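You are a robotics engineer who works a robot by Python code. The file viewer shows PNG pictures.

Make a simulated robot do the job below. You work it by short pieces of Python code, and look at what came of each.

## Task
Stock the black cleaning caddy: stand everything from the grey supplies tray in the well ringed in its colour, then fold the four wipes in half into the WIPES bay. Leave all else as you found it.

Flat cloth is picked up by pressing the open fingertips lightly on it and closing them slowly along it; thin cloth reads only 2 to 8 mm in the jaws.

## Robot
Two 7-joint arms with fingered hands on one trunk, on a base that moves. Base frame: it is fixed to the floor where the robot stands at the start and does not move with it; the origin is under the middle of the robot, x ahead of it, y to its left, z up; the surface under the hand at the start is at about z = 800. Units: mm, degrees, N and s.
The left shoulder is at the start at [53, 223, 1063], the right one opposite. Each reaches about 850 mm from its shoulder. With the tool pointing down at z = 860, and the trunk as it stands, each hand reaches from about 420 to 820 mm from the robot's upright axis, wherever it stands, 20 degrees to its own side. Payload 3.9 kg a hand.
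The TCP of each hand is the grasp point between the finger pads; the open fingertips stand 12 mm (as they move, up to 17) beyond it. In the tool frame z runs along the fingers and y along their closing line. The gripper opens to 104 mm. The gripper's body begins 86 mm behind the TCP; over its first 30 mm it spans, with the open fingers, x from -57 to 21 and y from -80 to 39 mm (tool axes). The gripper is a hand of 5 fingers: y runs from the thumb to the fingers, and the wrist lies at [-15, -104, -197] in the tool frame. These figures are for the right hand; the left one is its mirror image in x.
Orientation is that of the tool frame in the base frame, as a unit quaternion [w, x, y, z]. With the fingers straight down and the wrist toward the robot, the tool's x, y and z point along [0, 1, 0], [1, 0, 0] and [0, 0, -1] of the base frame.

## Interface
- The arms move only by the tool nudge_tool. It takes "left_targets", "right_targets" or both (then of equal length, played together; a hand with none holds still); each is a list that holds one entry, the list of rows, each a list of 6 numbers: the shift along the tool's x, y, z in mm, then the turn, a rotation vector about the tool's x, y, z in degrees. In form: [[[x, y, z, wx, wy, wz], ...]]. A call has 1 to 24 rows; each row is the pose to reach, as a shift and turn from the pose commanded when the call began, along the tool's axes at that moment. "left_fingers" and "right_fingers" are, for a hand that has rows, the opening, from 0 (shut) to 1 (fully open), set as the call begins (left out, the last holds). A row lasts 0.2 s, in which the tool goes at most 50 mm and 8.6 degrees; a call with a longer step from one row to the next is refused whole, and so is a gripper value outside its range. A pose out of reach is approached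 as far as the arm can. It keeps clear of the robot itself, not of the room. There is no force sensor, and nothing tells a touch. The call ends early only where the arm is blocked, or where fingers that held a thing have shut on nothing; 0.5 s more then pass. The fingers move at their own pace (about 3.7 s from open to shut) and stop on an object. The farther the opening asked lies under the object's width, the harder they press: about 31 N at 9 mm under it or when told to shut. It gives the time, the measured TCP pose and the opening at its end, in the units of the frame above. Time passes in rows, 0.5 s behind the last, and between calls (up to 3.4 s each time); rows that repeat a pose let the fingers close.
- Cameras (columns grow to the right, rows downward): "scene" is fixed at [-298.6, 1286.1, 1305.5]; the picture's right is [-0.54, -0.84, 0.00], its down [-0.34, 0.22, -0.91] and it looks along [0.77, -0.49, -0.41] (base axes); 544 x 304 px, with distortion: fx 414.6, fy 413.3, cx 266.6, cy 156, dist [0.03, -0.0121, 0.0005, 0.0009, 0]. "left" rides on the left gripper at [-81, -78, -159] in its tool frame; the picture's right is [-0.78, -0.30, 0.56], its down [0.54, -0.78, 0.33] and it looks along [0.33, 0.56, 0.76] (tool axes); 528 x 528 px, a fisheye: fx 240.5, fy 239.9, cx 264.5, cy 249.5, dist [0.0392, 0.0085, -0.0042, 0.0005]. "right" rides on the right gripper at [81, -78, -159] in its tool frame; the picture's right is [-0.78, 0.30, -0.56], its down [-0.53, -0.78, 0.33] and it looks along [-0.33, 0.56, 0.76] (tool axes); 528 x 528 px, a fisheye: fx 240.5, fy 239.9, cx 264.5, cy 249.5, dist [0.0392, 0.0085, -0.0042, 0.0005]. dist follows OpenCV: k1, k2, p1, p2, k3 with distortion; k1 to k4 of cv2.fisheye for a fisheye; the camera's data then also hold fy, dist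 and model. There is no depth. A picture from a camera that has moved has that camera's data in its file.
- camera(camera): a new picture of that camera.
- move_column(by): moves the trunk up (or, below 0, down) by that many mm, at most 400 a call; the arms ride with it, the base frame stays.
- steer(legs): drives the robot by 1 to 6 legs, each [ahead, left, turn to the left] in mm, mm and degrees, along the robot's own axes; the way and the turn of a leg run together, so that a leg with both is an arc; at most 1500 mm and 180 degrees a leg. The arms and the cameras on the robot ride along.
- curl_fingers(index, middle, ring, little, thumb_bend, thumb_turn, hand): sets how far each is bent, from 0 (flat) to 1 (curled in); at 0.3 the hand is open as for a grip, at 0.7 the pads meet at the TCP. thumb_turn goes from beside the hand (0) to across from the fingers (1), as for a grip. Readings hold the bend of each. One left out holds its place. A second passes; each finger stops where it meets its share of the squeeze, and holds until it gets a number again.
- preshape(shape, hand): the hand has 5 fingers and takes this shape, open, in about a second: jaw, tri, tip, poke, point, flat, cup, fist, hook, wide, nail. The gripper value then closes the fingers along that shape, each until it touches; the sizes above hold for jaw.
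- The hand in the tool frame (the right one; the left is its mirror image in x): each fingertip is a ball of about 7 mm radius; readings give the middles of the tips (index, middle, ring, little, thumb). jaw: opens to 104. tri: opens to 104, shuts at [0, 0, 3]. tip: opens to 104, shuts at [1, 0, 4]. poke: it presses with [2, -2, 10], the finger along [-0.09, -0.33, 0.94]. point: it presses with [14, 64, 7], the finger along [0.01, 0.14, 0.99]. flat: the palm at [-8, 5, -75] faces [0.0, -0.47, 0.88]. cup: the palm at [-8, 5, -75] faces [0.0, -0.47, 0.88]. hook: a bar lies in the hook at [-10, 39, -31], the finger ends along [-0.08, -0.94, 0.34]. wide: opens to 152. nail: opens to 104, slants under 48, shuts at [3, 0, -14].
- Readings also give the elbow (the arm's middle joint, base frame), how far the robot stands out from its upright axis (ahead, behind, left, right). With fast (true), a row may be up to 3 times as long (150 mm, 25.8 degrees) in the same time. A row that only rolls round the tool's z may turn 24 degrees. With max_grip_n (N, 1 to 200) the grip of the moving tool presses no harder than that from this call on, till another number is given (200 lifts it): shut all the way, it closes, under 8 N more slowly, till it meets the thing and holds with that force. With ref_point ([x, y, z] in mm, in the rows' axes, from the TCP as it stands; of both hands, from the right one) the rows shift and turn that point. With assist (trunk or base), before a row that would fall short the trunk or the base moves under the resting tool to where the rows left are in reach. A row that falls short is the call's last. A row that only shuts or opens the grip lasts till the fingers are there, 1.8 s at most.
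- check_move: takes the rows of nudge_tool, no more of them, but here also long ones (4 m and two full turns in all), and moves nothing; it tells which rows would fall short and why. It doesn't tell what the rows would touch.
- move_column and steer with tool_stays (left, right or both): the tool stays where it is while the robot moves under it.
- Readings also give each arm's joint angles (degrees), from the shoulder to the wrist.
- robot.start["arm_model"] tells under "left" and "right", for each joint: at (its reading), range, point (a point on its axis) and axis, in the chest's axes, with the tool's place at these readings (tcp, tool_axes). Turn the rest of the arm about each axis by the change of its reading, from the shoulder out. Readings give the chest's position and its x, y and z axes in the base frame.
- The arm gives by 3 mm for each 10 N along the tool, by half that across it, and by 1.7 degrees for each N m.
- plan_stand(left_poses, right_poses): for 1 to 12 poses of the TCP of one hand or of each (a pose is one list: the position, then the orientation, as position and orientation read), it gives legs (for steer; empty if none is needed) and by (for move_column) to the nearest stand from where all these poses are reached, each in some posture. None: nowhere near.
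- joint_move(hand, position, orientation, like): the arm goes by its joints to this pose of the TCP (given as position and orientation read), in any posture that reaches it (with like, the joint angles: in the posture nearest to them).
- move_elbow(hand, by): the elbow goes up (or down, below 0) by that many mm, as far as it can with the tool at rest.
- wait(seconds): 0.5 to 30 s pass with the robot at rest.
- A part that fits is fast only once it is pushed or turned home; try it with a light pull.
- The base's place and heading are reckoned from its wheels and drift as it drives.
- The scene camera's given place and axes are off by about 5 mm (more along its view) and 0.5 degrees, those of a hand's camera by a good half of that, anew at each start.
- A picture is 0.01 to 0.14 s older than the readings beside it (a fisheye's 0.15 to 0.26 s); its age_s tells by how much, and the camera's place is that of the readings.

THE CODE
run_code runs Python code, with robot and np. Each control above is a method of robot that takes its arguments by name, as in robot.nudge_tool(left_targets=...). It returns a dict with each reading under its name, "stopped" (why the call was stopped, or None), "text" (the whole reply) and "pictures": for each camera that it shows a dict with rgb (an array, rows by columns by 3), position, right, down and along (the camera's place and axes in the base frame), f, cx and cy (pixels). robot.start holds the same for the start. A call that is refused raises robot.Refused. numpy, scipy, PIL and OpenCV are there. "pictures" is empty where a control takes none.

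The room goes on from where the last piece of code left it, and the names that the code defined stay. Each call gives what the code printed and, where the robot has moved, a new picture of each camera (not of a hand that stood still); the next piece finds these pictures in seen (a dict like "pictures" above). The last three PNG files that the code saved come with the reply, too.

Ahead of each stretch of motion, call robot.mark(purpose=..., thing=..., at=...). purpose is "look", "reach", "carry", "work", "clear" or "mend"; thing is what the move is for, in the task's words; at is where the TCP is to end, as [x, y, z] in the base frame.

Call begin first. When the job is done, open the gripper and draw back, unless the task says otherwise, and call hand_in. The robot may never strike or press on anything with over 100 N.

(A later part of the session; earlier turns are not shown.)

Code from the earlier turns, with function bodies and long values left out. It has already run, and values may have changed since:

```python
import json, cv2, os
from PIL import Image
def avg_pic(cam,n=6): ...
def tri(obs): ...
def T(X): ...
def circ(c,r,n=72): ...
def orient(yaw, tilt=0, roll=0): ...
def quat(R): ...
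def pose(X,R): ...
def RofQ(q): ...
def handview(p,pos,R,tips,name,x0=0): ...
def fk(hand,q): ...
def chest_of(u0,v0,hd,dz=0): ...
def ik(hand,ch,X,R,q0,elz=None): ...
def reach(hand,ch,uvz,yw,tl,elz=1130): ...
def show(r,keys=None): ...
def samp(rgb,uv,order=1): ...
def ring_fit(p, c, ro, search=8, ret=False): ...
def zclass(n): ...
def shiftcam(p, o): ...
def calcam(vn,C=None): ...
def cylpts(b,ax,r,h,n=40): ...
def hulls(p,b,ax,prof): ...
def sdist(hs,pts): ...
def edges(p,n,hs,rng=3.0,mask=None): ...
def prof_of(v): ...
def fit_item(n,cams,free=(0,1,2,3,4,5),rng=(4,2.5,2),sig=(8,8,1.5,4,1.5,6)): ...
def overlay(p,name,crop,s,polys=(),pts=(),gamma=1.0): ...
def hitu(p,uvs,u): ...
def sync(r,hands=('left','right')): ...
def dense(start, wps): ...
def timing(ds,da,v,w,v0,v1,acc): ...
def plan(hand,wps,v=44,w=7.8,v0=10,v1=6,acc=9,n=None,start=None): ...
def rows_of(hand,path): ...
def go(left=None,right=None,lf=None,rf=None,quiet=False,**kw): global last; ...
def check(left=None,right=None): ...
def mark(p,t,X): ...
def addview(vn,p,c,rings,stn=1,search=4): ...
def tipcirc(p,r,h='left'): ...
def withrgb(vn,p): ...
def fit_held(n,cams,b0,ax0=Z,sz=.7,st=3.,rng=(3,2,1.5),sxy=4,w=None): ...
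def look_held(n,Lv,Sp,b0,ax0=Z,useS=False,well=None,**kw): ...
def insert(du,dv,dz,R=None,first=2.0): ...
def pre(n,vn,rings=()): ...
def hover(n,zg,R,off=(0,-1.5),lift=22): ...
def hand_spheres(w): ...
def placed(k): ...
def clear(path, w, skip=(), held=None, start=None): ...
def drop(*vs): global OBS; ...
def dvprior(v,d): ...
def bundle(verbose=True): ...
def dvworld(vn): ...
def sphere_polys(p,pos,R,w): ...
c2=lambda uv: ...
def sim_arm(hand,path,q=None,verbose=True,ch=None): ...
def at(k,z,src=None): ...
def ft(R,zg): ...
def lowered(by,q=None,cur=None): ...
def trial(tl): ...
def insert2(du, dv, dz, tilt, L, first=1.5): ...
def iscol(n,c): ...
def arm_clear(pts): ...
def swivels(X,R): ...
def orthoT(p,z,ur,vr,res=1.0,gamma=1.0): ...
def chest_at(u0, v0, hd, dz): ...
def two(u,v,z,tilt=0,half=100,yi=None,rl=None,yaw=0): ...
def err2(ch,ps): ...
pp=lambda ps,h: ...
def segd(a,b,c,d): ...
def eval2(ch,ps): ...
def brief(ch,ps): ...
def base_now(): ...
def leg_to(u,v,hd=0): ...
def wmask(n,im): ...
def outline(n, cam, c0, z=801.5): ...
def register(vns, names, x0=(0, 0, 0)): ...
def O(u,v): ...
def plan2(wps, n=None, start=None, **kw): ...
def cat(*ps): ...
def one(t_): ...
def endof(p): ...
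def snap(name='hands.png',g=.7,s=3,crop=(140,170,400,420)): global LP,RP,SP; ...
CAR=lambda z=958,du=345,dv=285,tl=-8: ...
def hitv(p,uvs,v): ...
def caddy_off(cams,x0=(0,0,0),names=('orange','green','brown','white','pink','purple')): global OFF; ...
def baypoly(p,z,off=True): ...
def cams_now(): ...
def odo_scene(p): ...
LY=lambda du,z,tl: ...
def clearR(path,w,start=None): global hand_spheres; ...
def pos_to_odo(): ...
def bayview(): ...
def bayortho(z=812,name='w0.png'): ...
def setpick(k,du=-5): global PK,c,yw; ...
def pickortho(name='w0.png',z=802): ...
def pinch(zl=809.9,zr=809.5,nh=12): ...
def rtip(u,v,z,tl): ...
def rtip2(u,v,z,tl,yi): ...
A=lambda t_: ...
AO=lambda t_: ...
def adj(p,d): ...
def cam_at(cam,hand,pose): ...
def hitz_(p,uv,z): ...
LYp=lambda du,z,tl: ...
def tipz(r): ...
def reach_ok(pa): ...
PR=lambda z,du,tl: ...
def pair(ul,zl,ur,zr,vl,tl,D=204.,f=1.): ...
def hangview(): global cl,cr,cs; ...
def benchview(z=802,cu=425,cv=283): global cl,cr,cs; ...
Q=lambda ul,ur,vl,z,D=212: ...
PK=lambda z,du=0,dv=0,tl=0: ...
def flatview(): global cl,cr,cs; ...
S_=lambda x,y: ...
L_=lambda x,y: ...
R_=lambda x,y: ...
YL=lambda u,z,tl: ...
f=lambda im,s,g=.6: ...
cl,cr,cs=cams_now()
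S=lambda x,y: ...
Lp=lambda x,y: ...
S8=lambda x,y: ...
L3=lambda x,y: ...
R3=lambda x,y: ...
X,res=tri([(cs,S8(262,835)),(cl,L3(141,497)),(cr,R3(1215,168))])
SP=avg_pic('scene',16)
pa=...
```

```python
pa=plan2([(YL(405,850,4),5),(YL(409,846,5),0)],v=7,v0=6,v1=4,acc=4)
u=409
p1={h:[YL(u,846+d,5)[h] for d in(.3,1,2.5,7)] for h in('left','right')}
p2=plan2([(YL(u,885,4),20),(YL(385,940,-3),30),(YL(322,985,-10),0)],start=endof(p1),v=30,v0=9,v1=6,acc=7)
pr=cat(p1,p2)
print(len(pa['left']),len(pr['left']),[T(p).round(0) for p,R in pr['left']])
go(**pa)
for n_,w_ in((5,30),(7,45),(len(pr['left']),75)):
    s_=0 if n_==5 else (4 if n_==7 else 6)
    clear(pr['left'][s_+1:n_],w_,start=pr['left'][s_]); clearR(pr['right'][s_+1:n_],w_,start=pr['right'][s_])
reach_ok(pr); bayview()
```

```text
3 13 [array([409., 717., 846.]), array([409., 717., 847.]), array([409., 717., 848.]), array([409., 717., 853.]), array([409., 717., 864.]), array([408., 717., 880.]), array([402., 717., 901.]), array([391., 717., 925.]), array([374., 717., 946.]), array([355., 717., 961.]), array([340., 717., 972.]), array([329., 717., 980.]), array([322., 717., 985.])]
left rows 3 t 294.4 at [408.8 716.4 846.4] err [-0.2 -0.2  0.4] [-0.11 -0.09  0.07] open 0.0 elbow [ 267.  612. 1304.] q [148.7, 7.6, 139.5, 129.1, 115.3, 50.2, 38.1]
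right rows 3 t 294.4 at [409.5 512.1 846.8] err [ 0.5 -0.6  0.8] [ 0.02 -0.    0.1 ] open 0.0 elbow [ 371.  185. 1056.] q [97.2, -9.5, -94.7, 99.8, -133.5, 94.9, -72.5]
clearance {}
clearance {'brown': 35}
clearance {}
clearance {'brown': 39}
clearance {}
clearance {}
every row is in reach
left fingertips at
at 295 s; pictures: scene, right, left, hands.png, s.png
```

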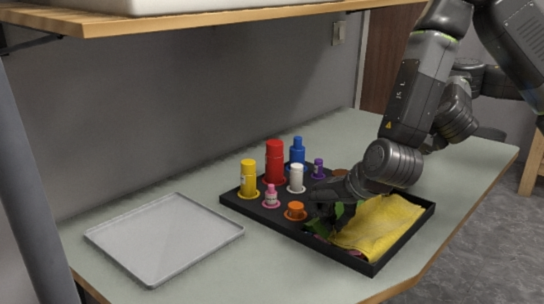

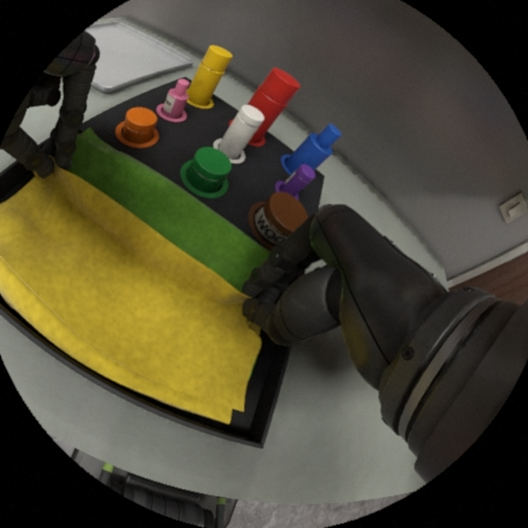

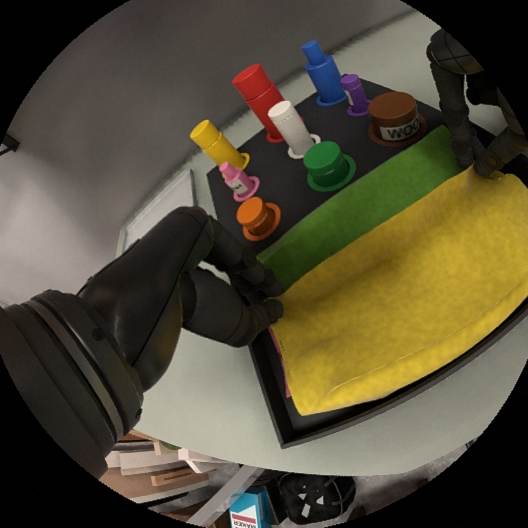

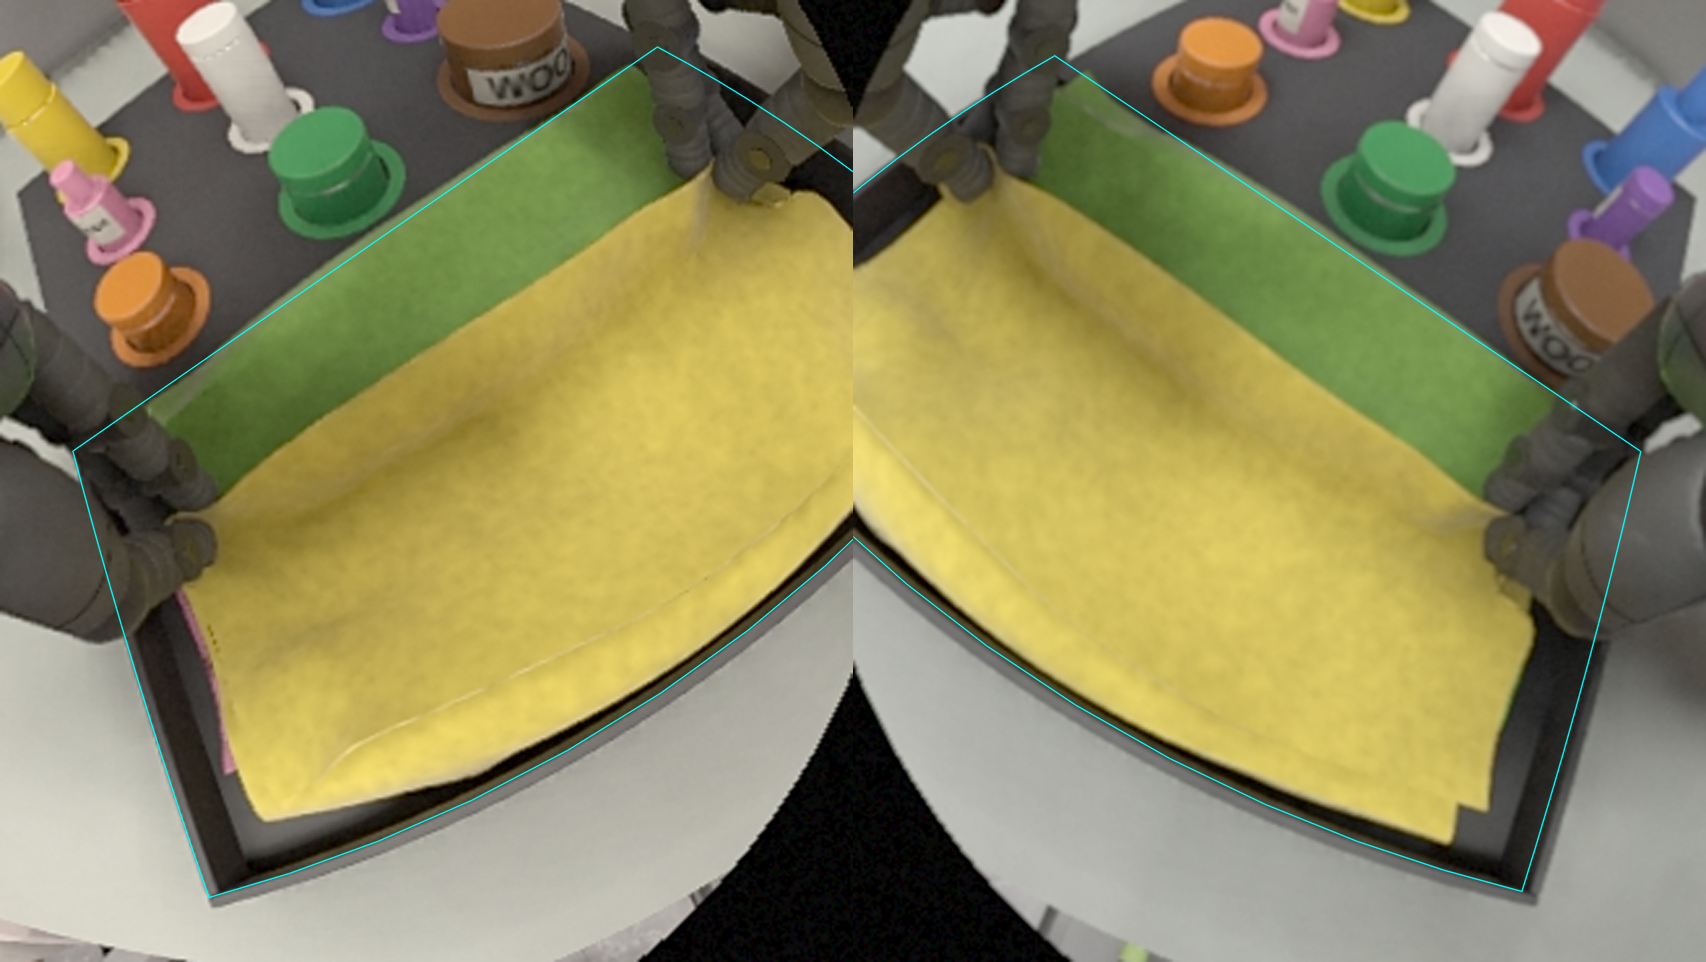

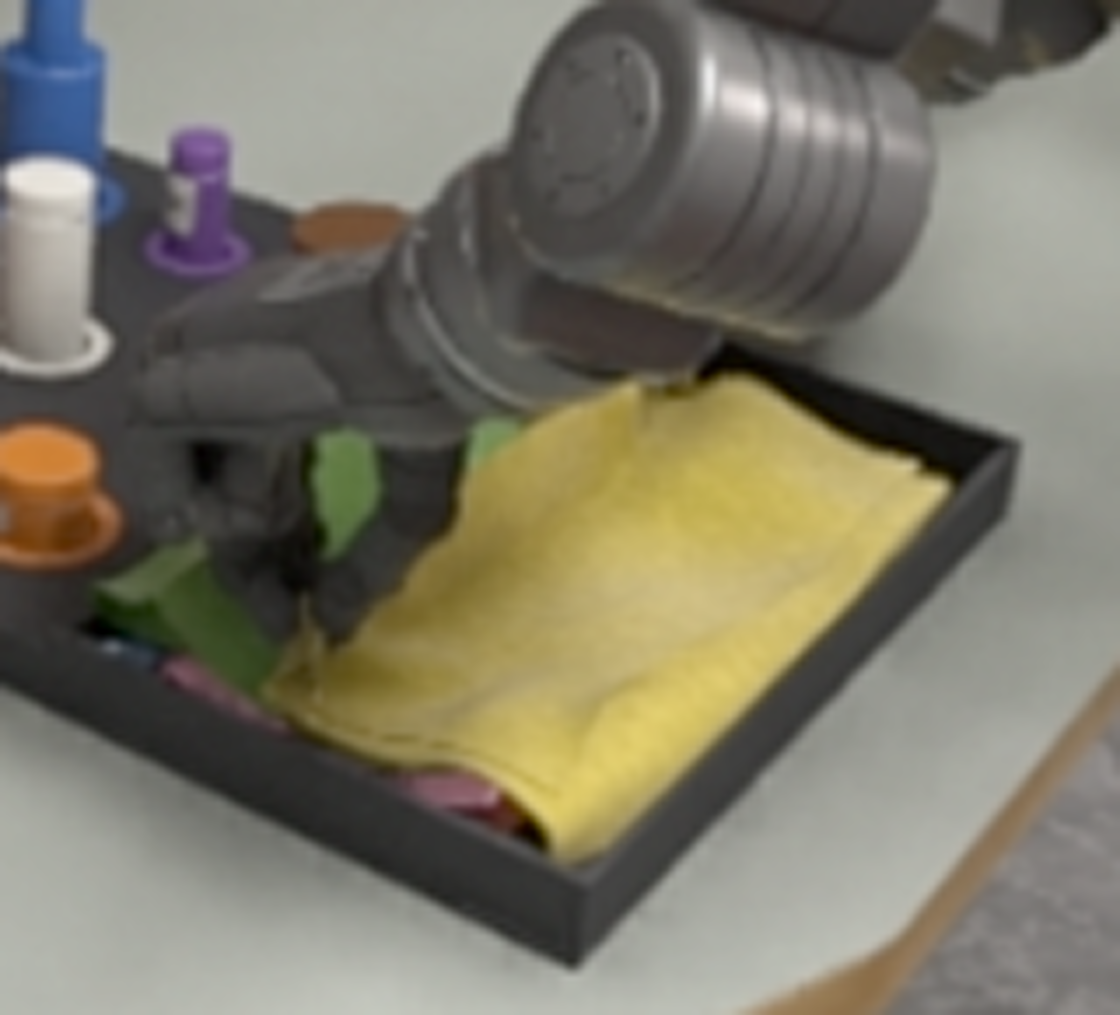

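```python
p2=plan2([(YL(u,885,4),20),(YL(392,925,-1),0)],start=endof(p1),v=30,v0=9,v1=12,acc=7)
pr=cat(p1,p2)
mark('clear','yellow wipe',YL(322,985,-10)['left'][0])
go(**pr,lf=28/102,rf=28/102); bayview(); bayortho(826)
```

```text
left rows 9 t 297.5 at [392.1 716.2 925. ] err [ 0.1 -0.4  0. ] [-0.08  0.15 -0.07] open 30.2 elbow [ 211.  563. 1350.] q [161.4, -1.3, 134.0, 127.7, 88.3, 45.1, 66.0]
right rows 9 t 297.5 at [393.1 511.8 925.3] err [ 1.1 -0.8  0.3] [ 0.17 -0.15  0.05] open 30.8 elbow [ 366.  182. 1126.] q [109.3, -8.9, -87.8, 98.8, -115.7, 94.6, -74.6]
at 298 s; pictures: scene, right, left, hands.png, s.png, w0.png
```

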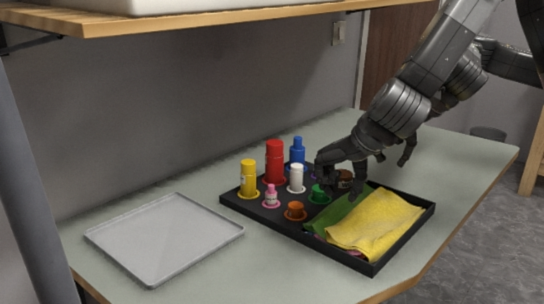

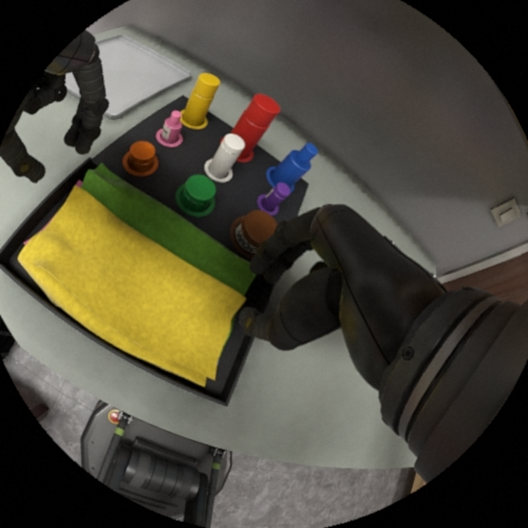

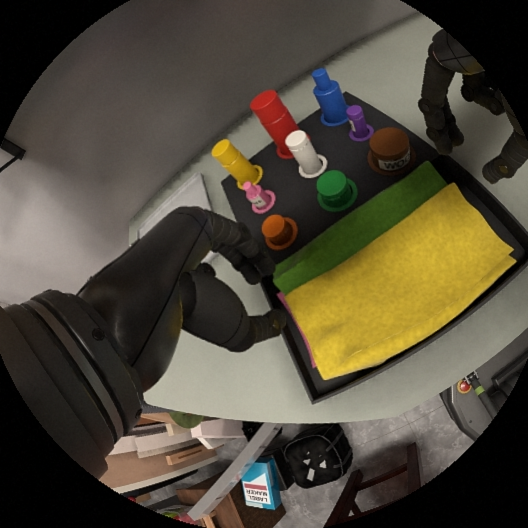

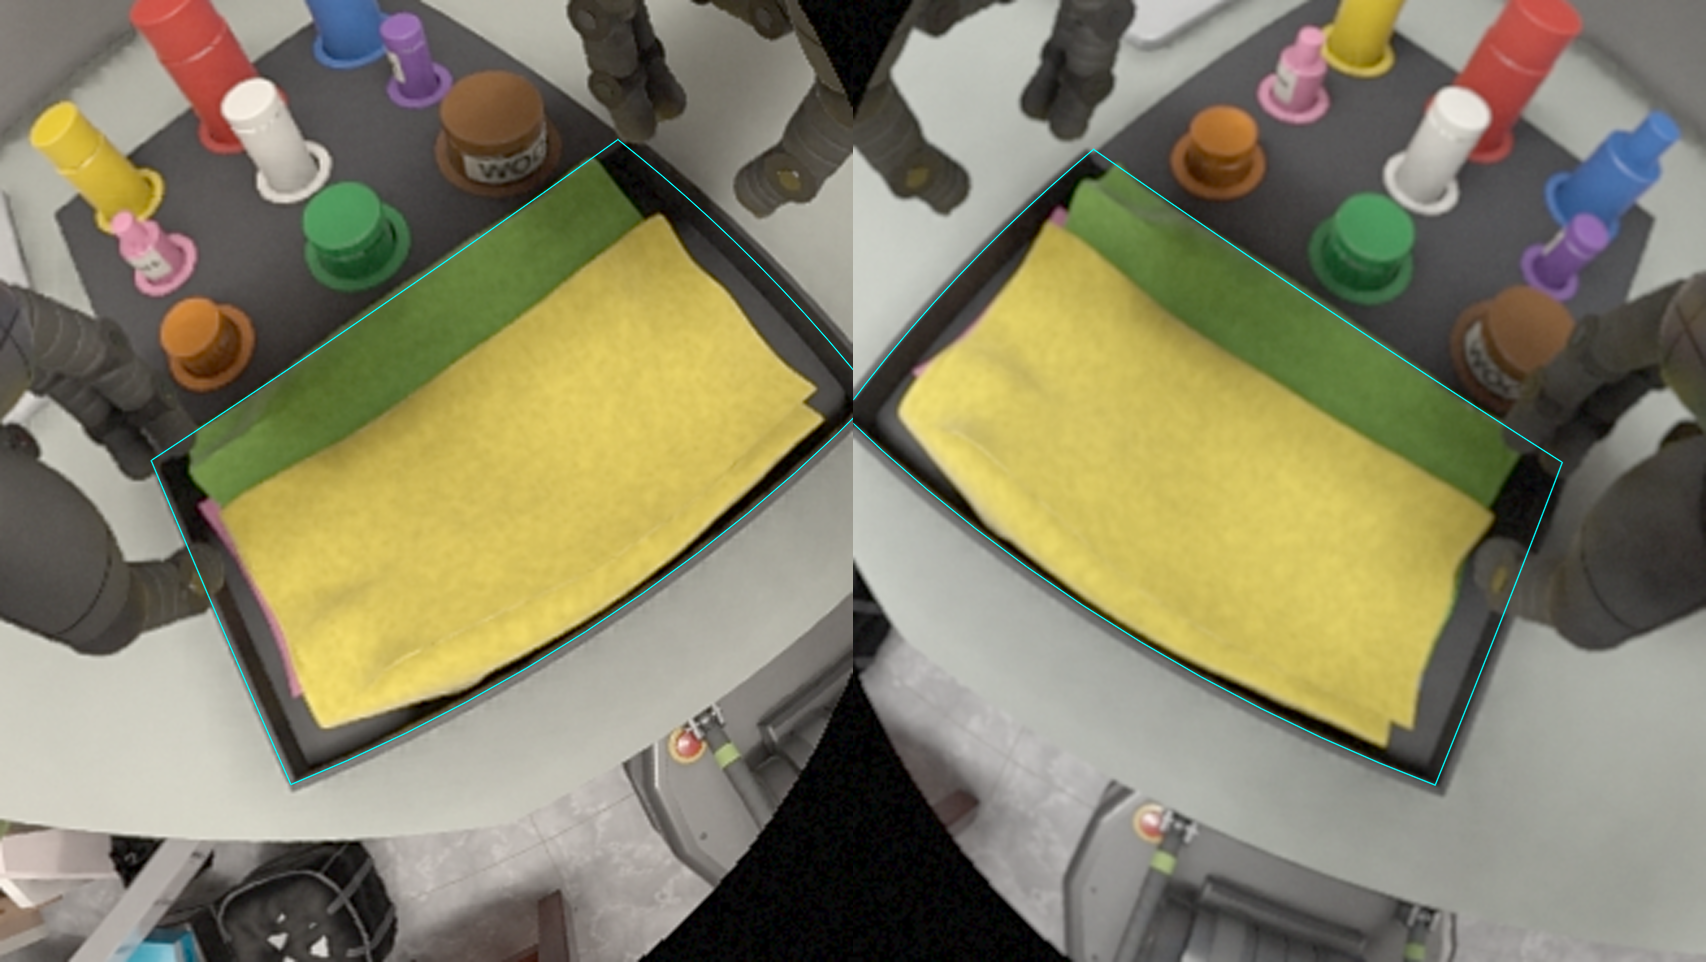

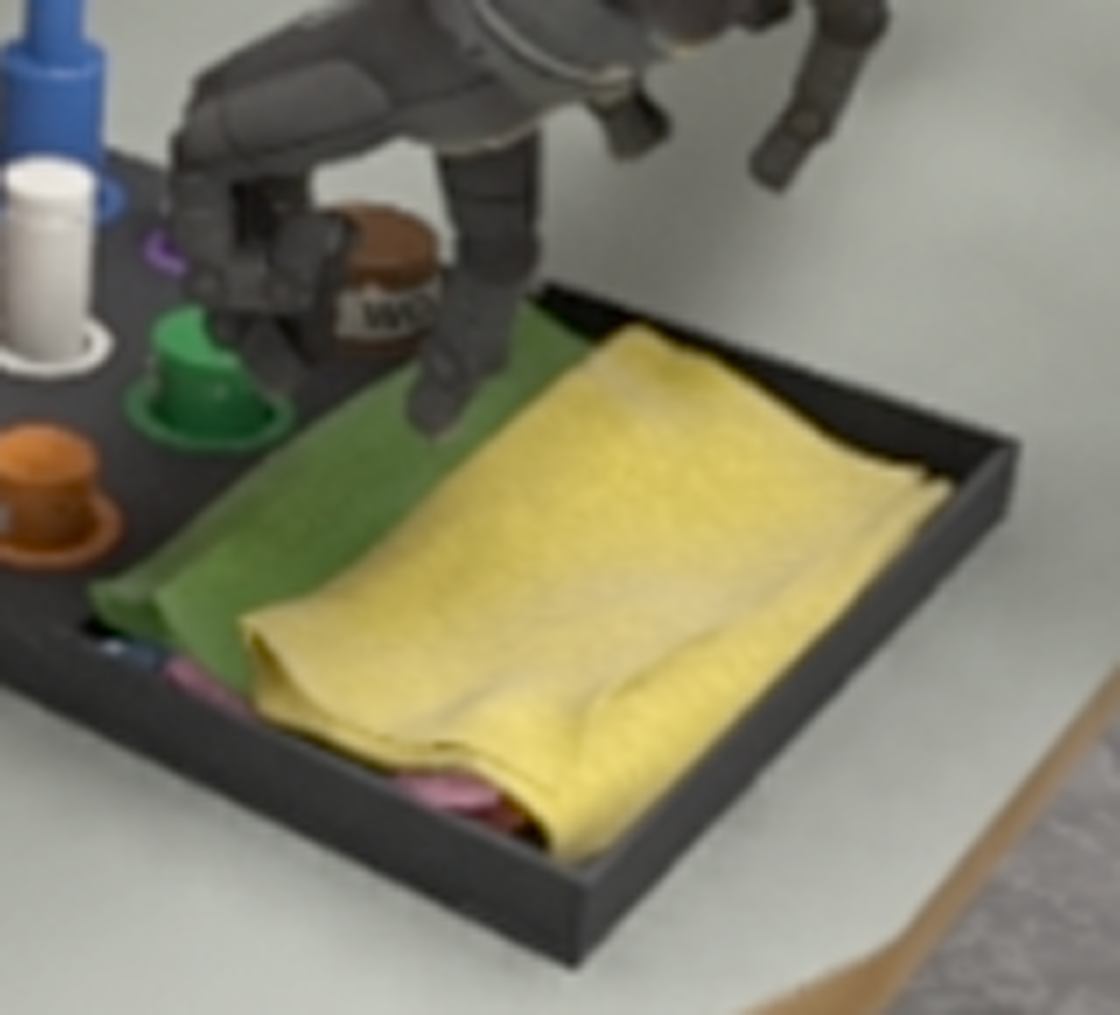

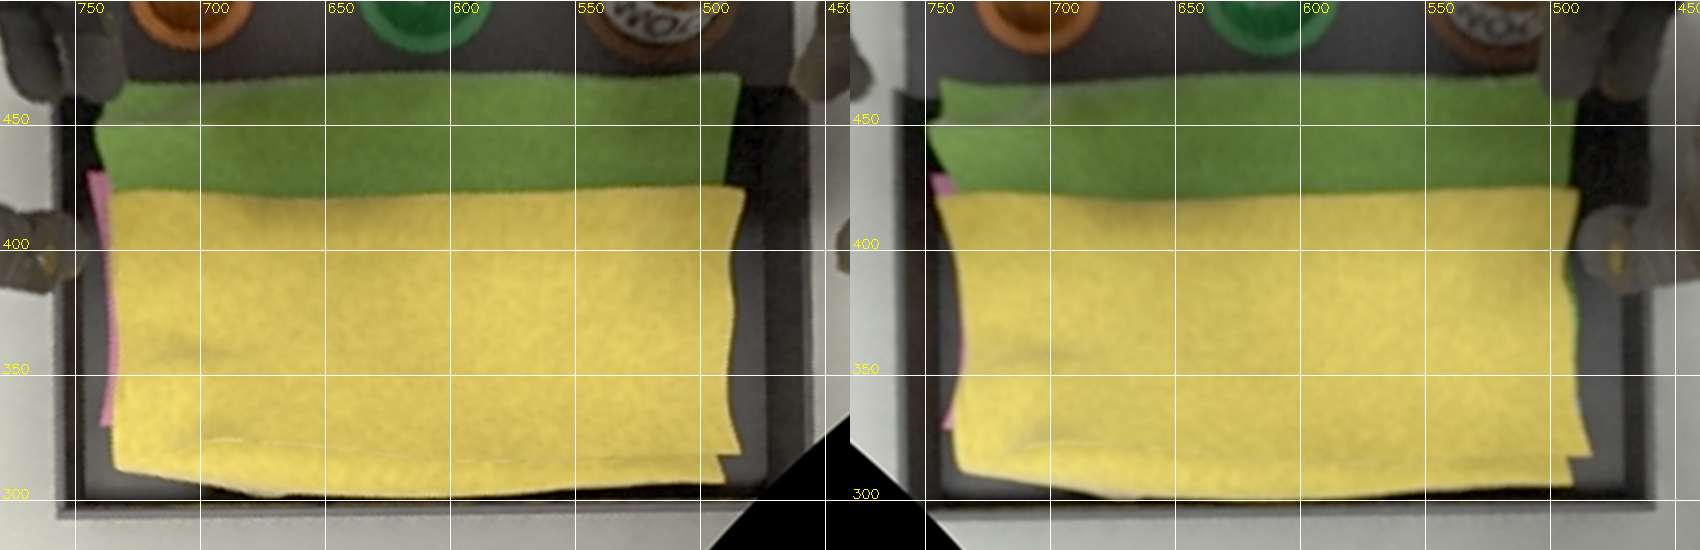

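```python
pa=plan2([(YL(365,960,-6),20),(YL(315,995,-12),0)],v=22,v0=10,v1=5,acc=6)
clear(pa['left'],90); clearR(pa['right'],90)
if reach_ok(pa):
    mark('clear','black cleaning caddy',YL(315,995,-12)['left'][0])
    go(**pa,lf=1,rf=1)
    snap(); cl,cr,cs=cams_now()
    overlay(cs,'s.png',(200,120,450,290),6,[],[],.7)
    Image.fromarray(np.hstack([overlay(cl,None,(170,20,528,380),2.6,[],[],.7),overlay(cr,None,(0,20,358,380),2.6,[],[],.7)])).save('hands.png')
    Image.fromarray(cv2.resize(np.hstack([robot.start['pictures']['scene']['rgb'],SP['rgb'].astype(np.uint8)]),None,fx=1.75,fy=1.75,interpolation=cv2.INTER_CUBIC)).save('w0.png')
```

```text
clearance {}
clearance {}
every row is in reach
left fingertips at
left rows 7 t 299.5 at [315.2 715.9 995.5] err [ 0.2 -0.7  0.5] [-0.05  0.1   0.2 ] open 97.7 elbow [ 164.  508. 1370.] q [169.7, -11.5, 123.1, 127.4, 58.4, 55.7, 89.4]
right rows 7 t 299.5 at [315.1 511.2 995.3] err [ 0.1 -1.5  0.3] [ 0.21 -0.2  -0.15] open 98.3 elbow [ 327.  182. 1229.] q [128.8, -9.0, -86.4, 98.7, -86.3, 87.3, -71.5]
at 301 s; pictures: scene, right, left, s.png, hands.png, w0.png
```

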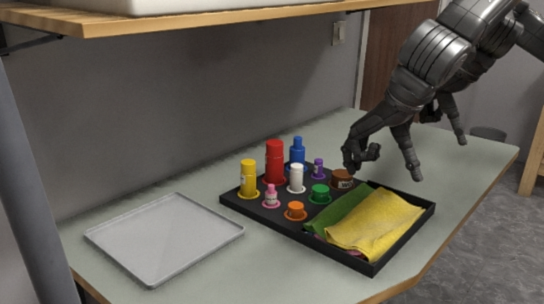

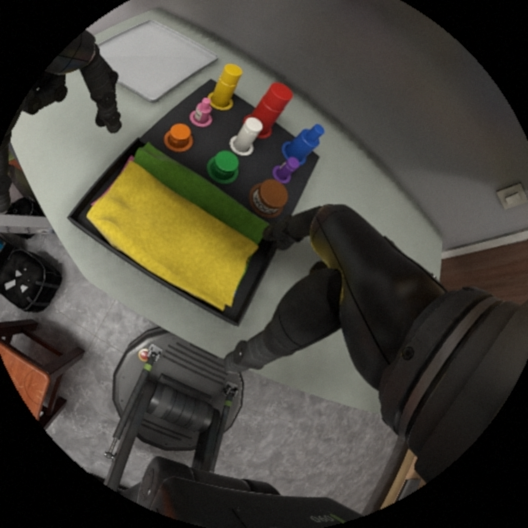

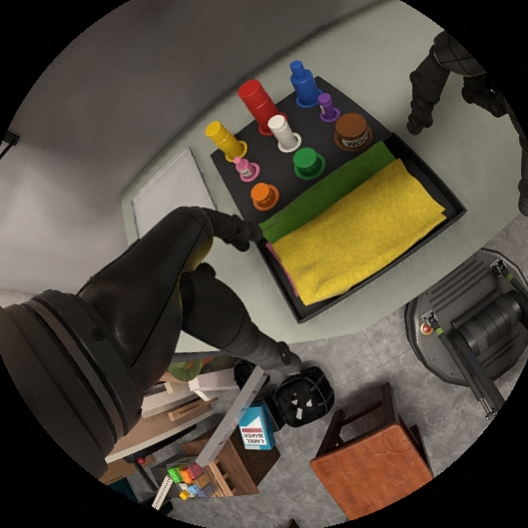

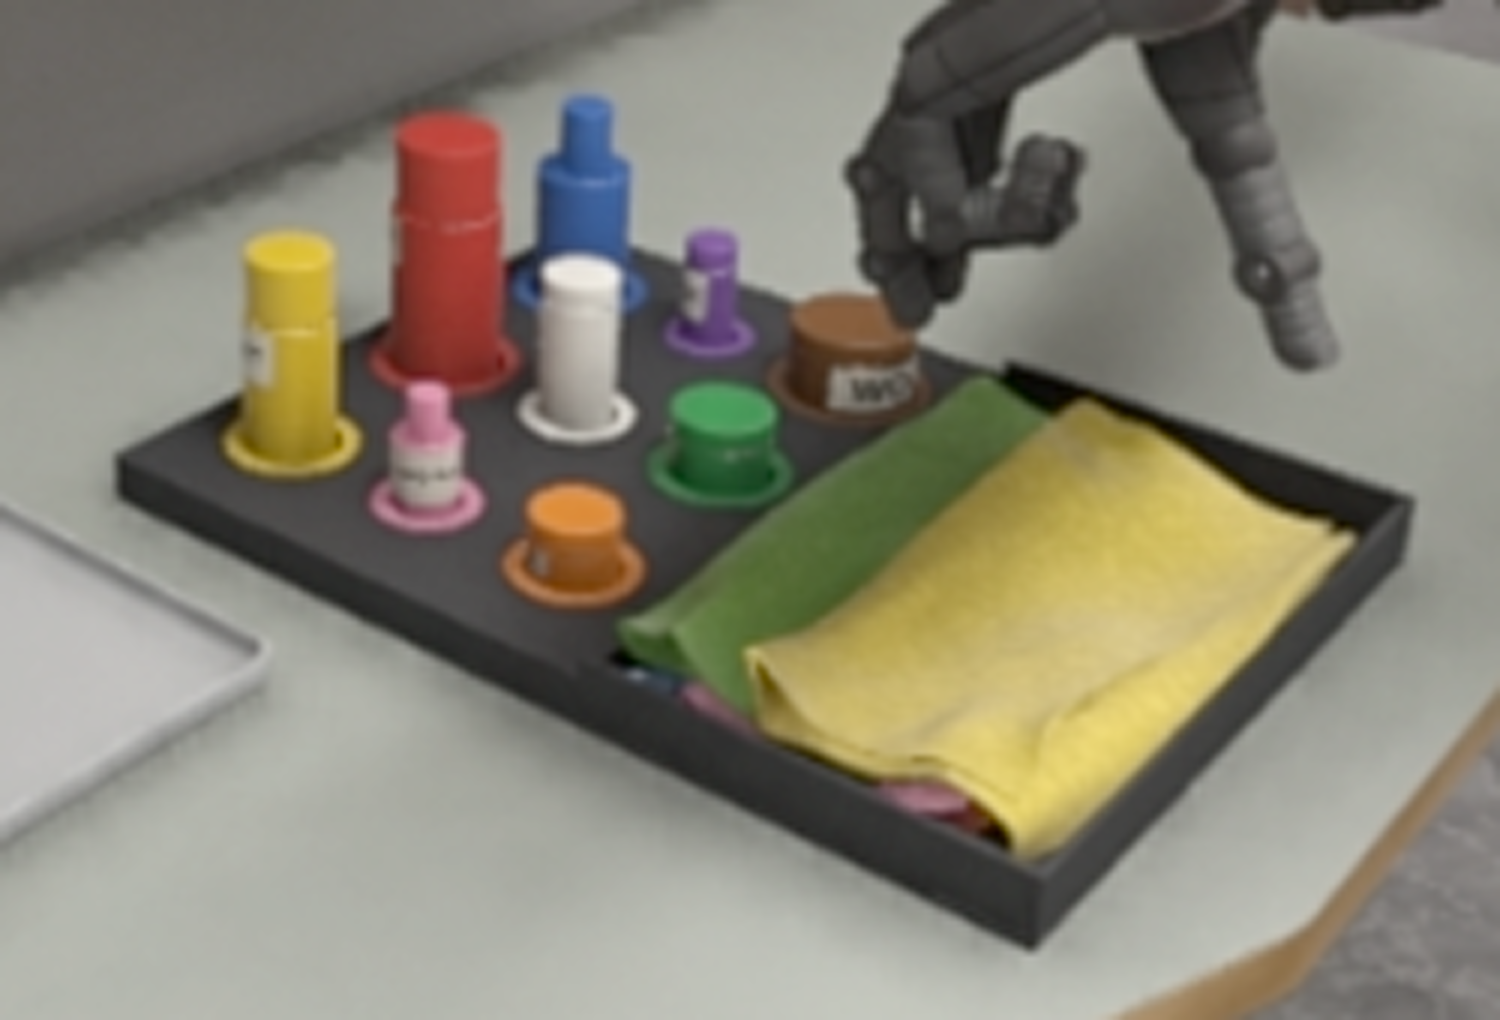

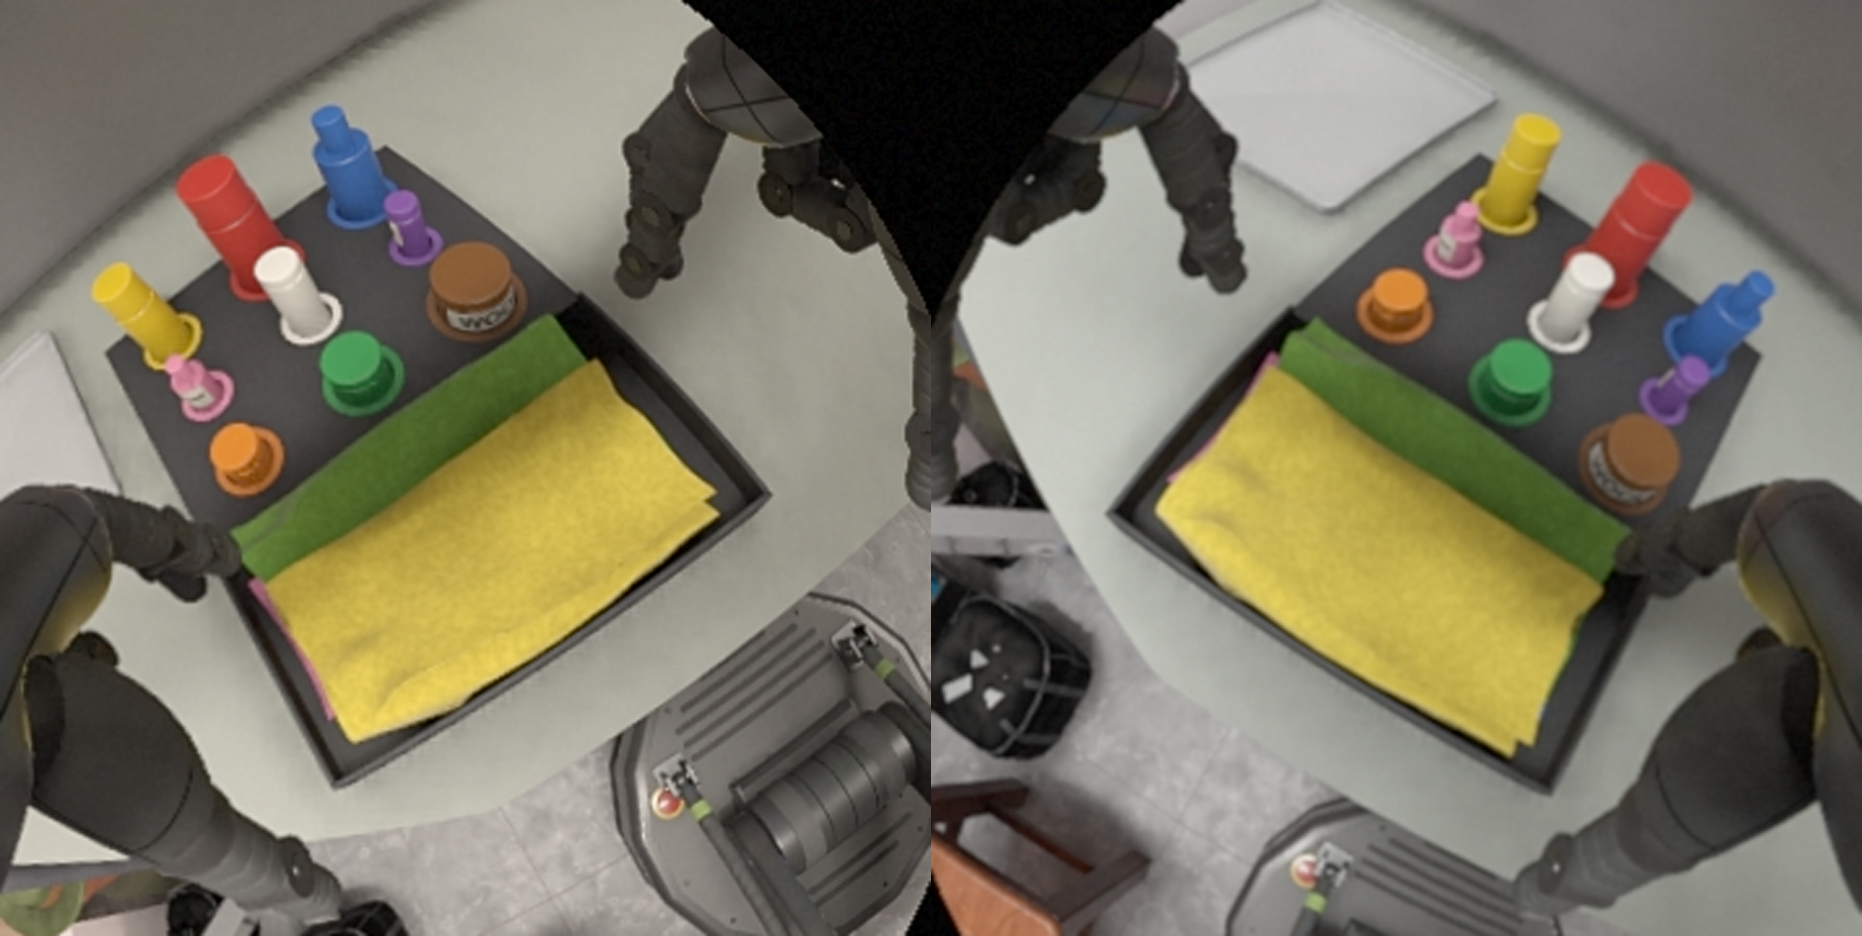

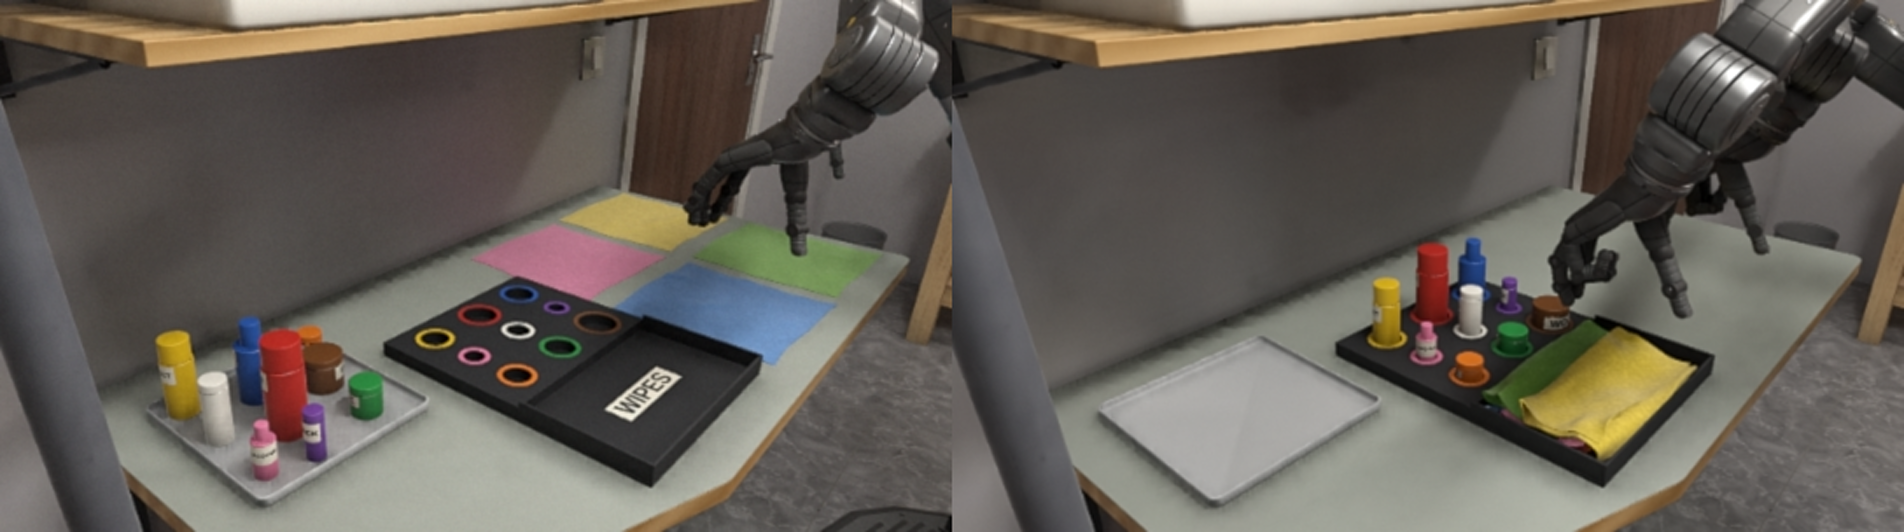

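```python
S6=lambda x,y:(200+(x+.5)/6-.5,120+(y+.5)/6-.5)
Lq=lambda x,y:(170+(x+.5)/2.6-.5,20+(y+.5)/2.6-.5)
Rq=lambda x,y:((x-931+.5)/2.6-.5,20+(y+.5)/2.6-.5)
for nm,ob in[('green fold left',[(cs,S6(620,625)),(cl,Lq(233,532)),(cr,Rq(1316,319))]),
 ('green fold right',[(cs,S6(980,378)),(cl,Lq(555,315))]),
 ('yellow fold left',[(cs,S6(750,650)),(cl,Lq(268,582)),(cr,Rq(1277,365))]),
 ('yellow fold right',[(cs,S6(1088,400)),(cl,Lq(598,360)),(cr,Rq(1602,588))]),
 ('yellow top hem right',[(cs,S6(1332,524)),(cl,Lq(715,497)),(cr,Rq(1533,742))]),
 ('yellow low hem right',[(cs,S6(1353,538)),(cl,Lq(719,516)),(cr,Rq(1513,753))]),
 ('bay back right top',[(cs,S6(1005,364)),(cl,Lq(582,294))]),
 ('bay front right top',[(cs,S6(1412,502)),(cl,Lq(770,494)),(cr,Rq(1550,793))]),
 ('bay front left top',[(cs,S6(1035,878)),(cl,Lq(337,786)),(cr,Rq(1108,513))])]:
    X,res=tri(ob); print(nm,T(X).round(1),np.round(res,1))
```

```text
green fold left [464.9 737.5 830.7] [2.3 1.9 2.1]
green fold right [467.8 486.  828.4] [3.4 3.4]
yellow fold left [418.3 730.3 839.3] [1.  1.2 0.7]
yellow fold right [418.  493.7 840.5] [2.  1.9 1. ]
yellow top hem right [319.7 482.1 818.6] [2.7 2.9 1.1]
yellow low hem right [308.8 489.3 820.4] [2.9 2.3 0.6]
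bay back right top [471.7 458.5 823.6] [2.7 2.7]
bay front right top [299.4 459.6 827.4] [2.9 2.  1.7]
bay front left top [295.4 755.8 826.8] [3.5 2.5 2.5]
at 301 s; pictures: none, as the robot has not moved
```

Request:
hand_in()

```text
Handed in.
```

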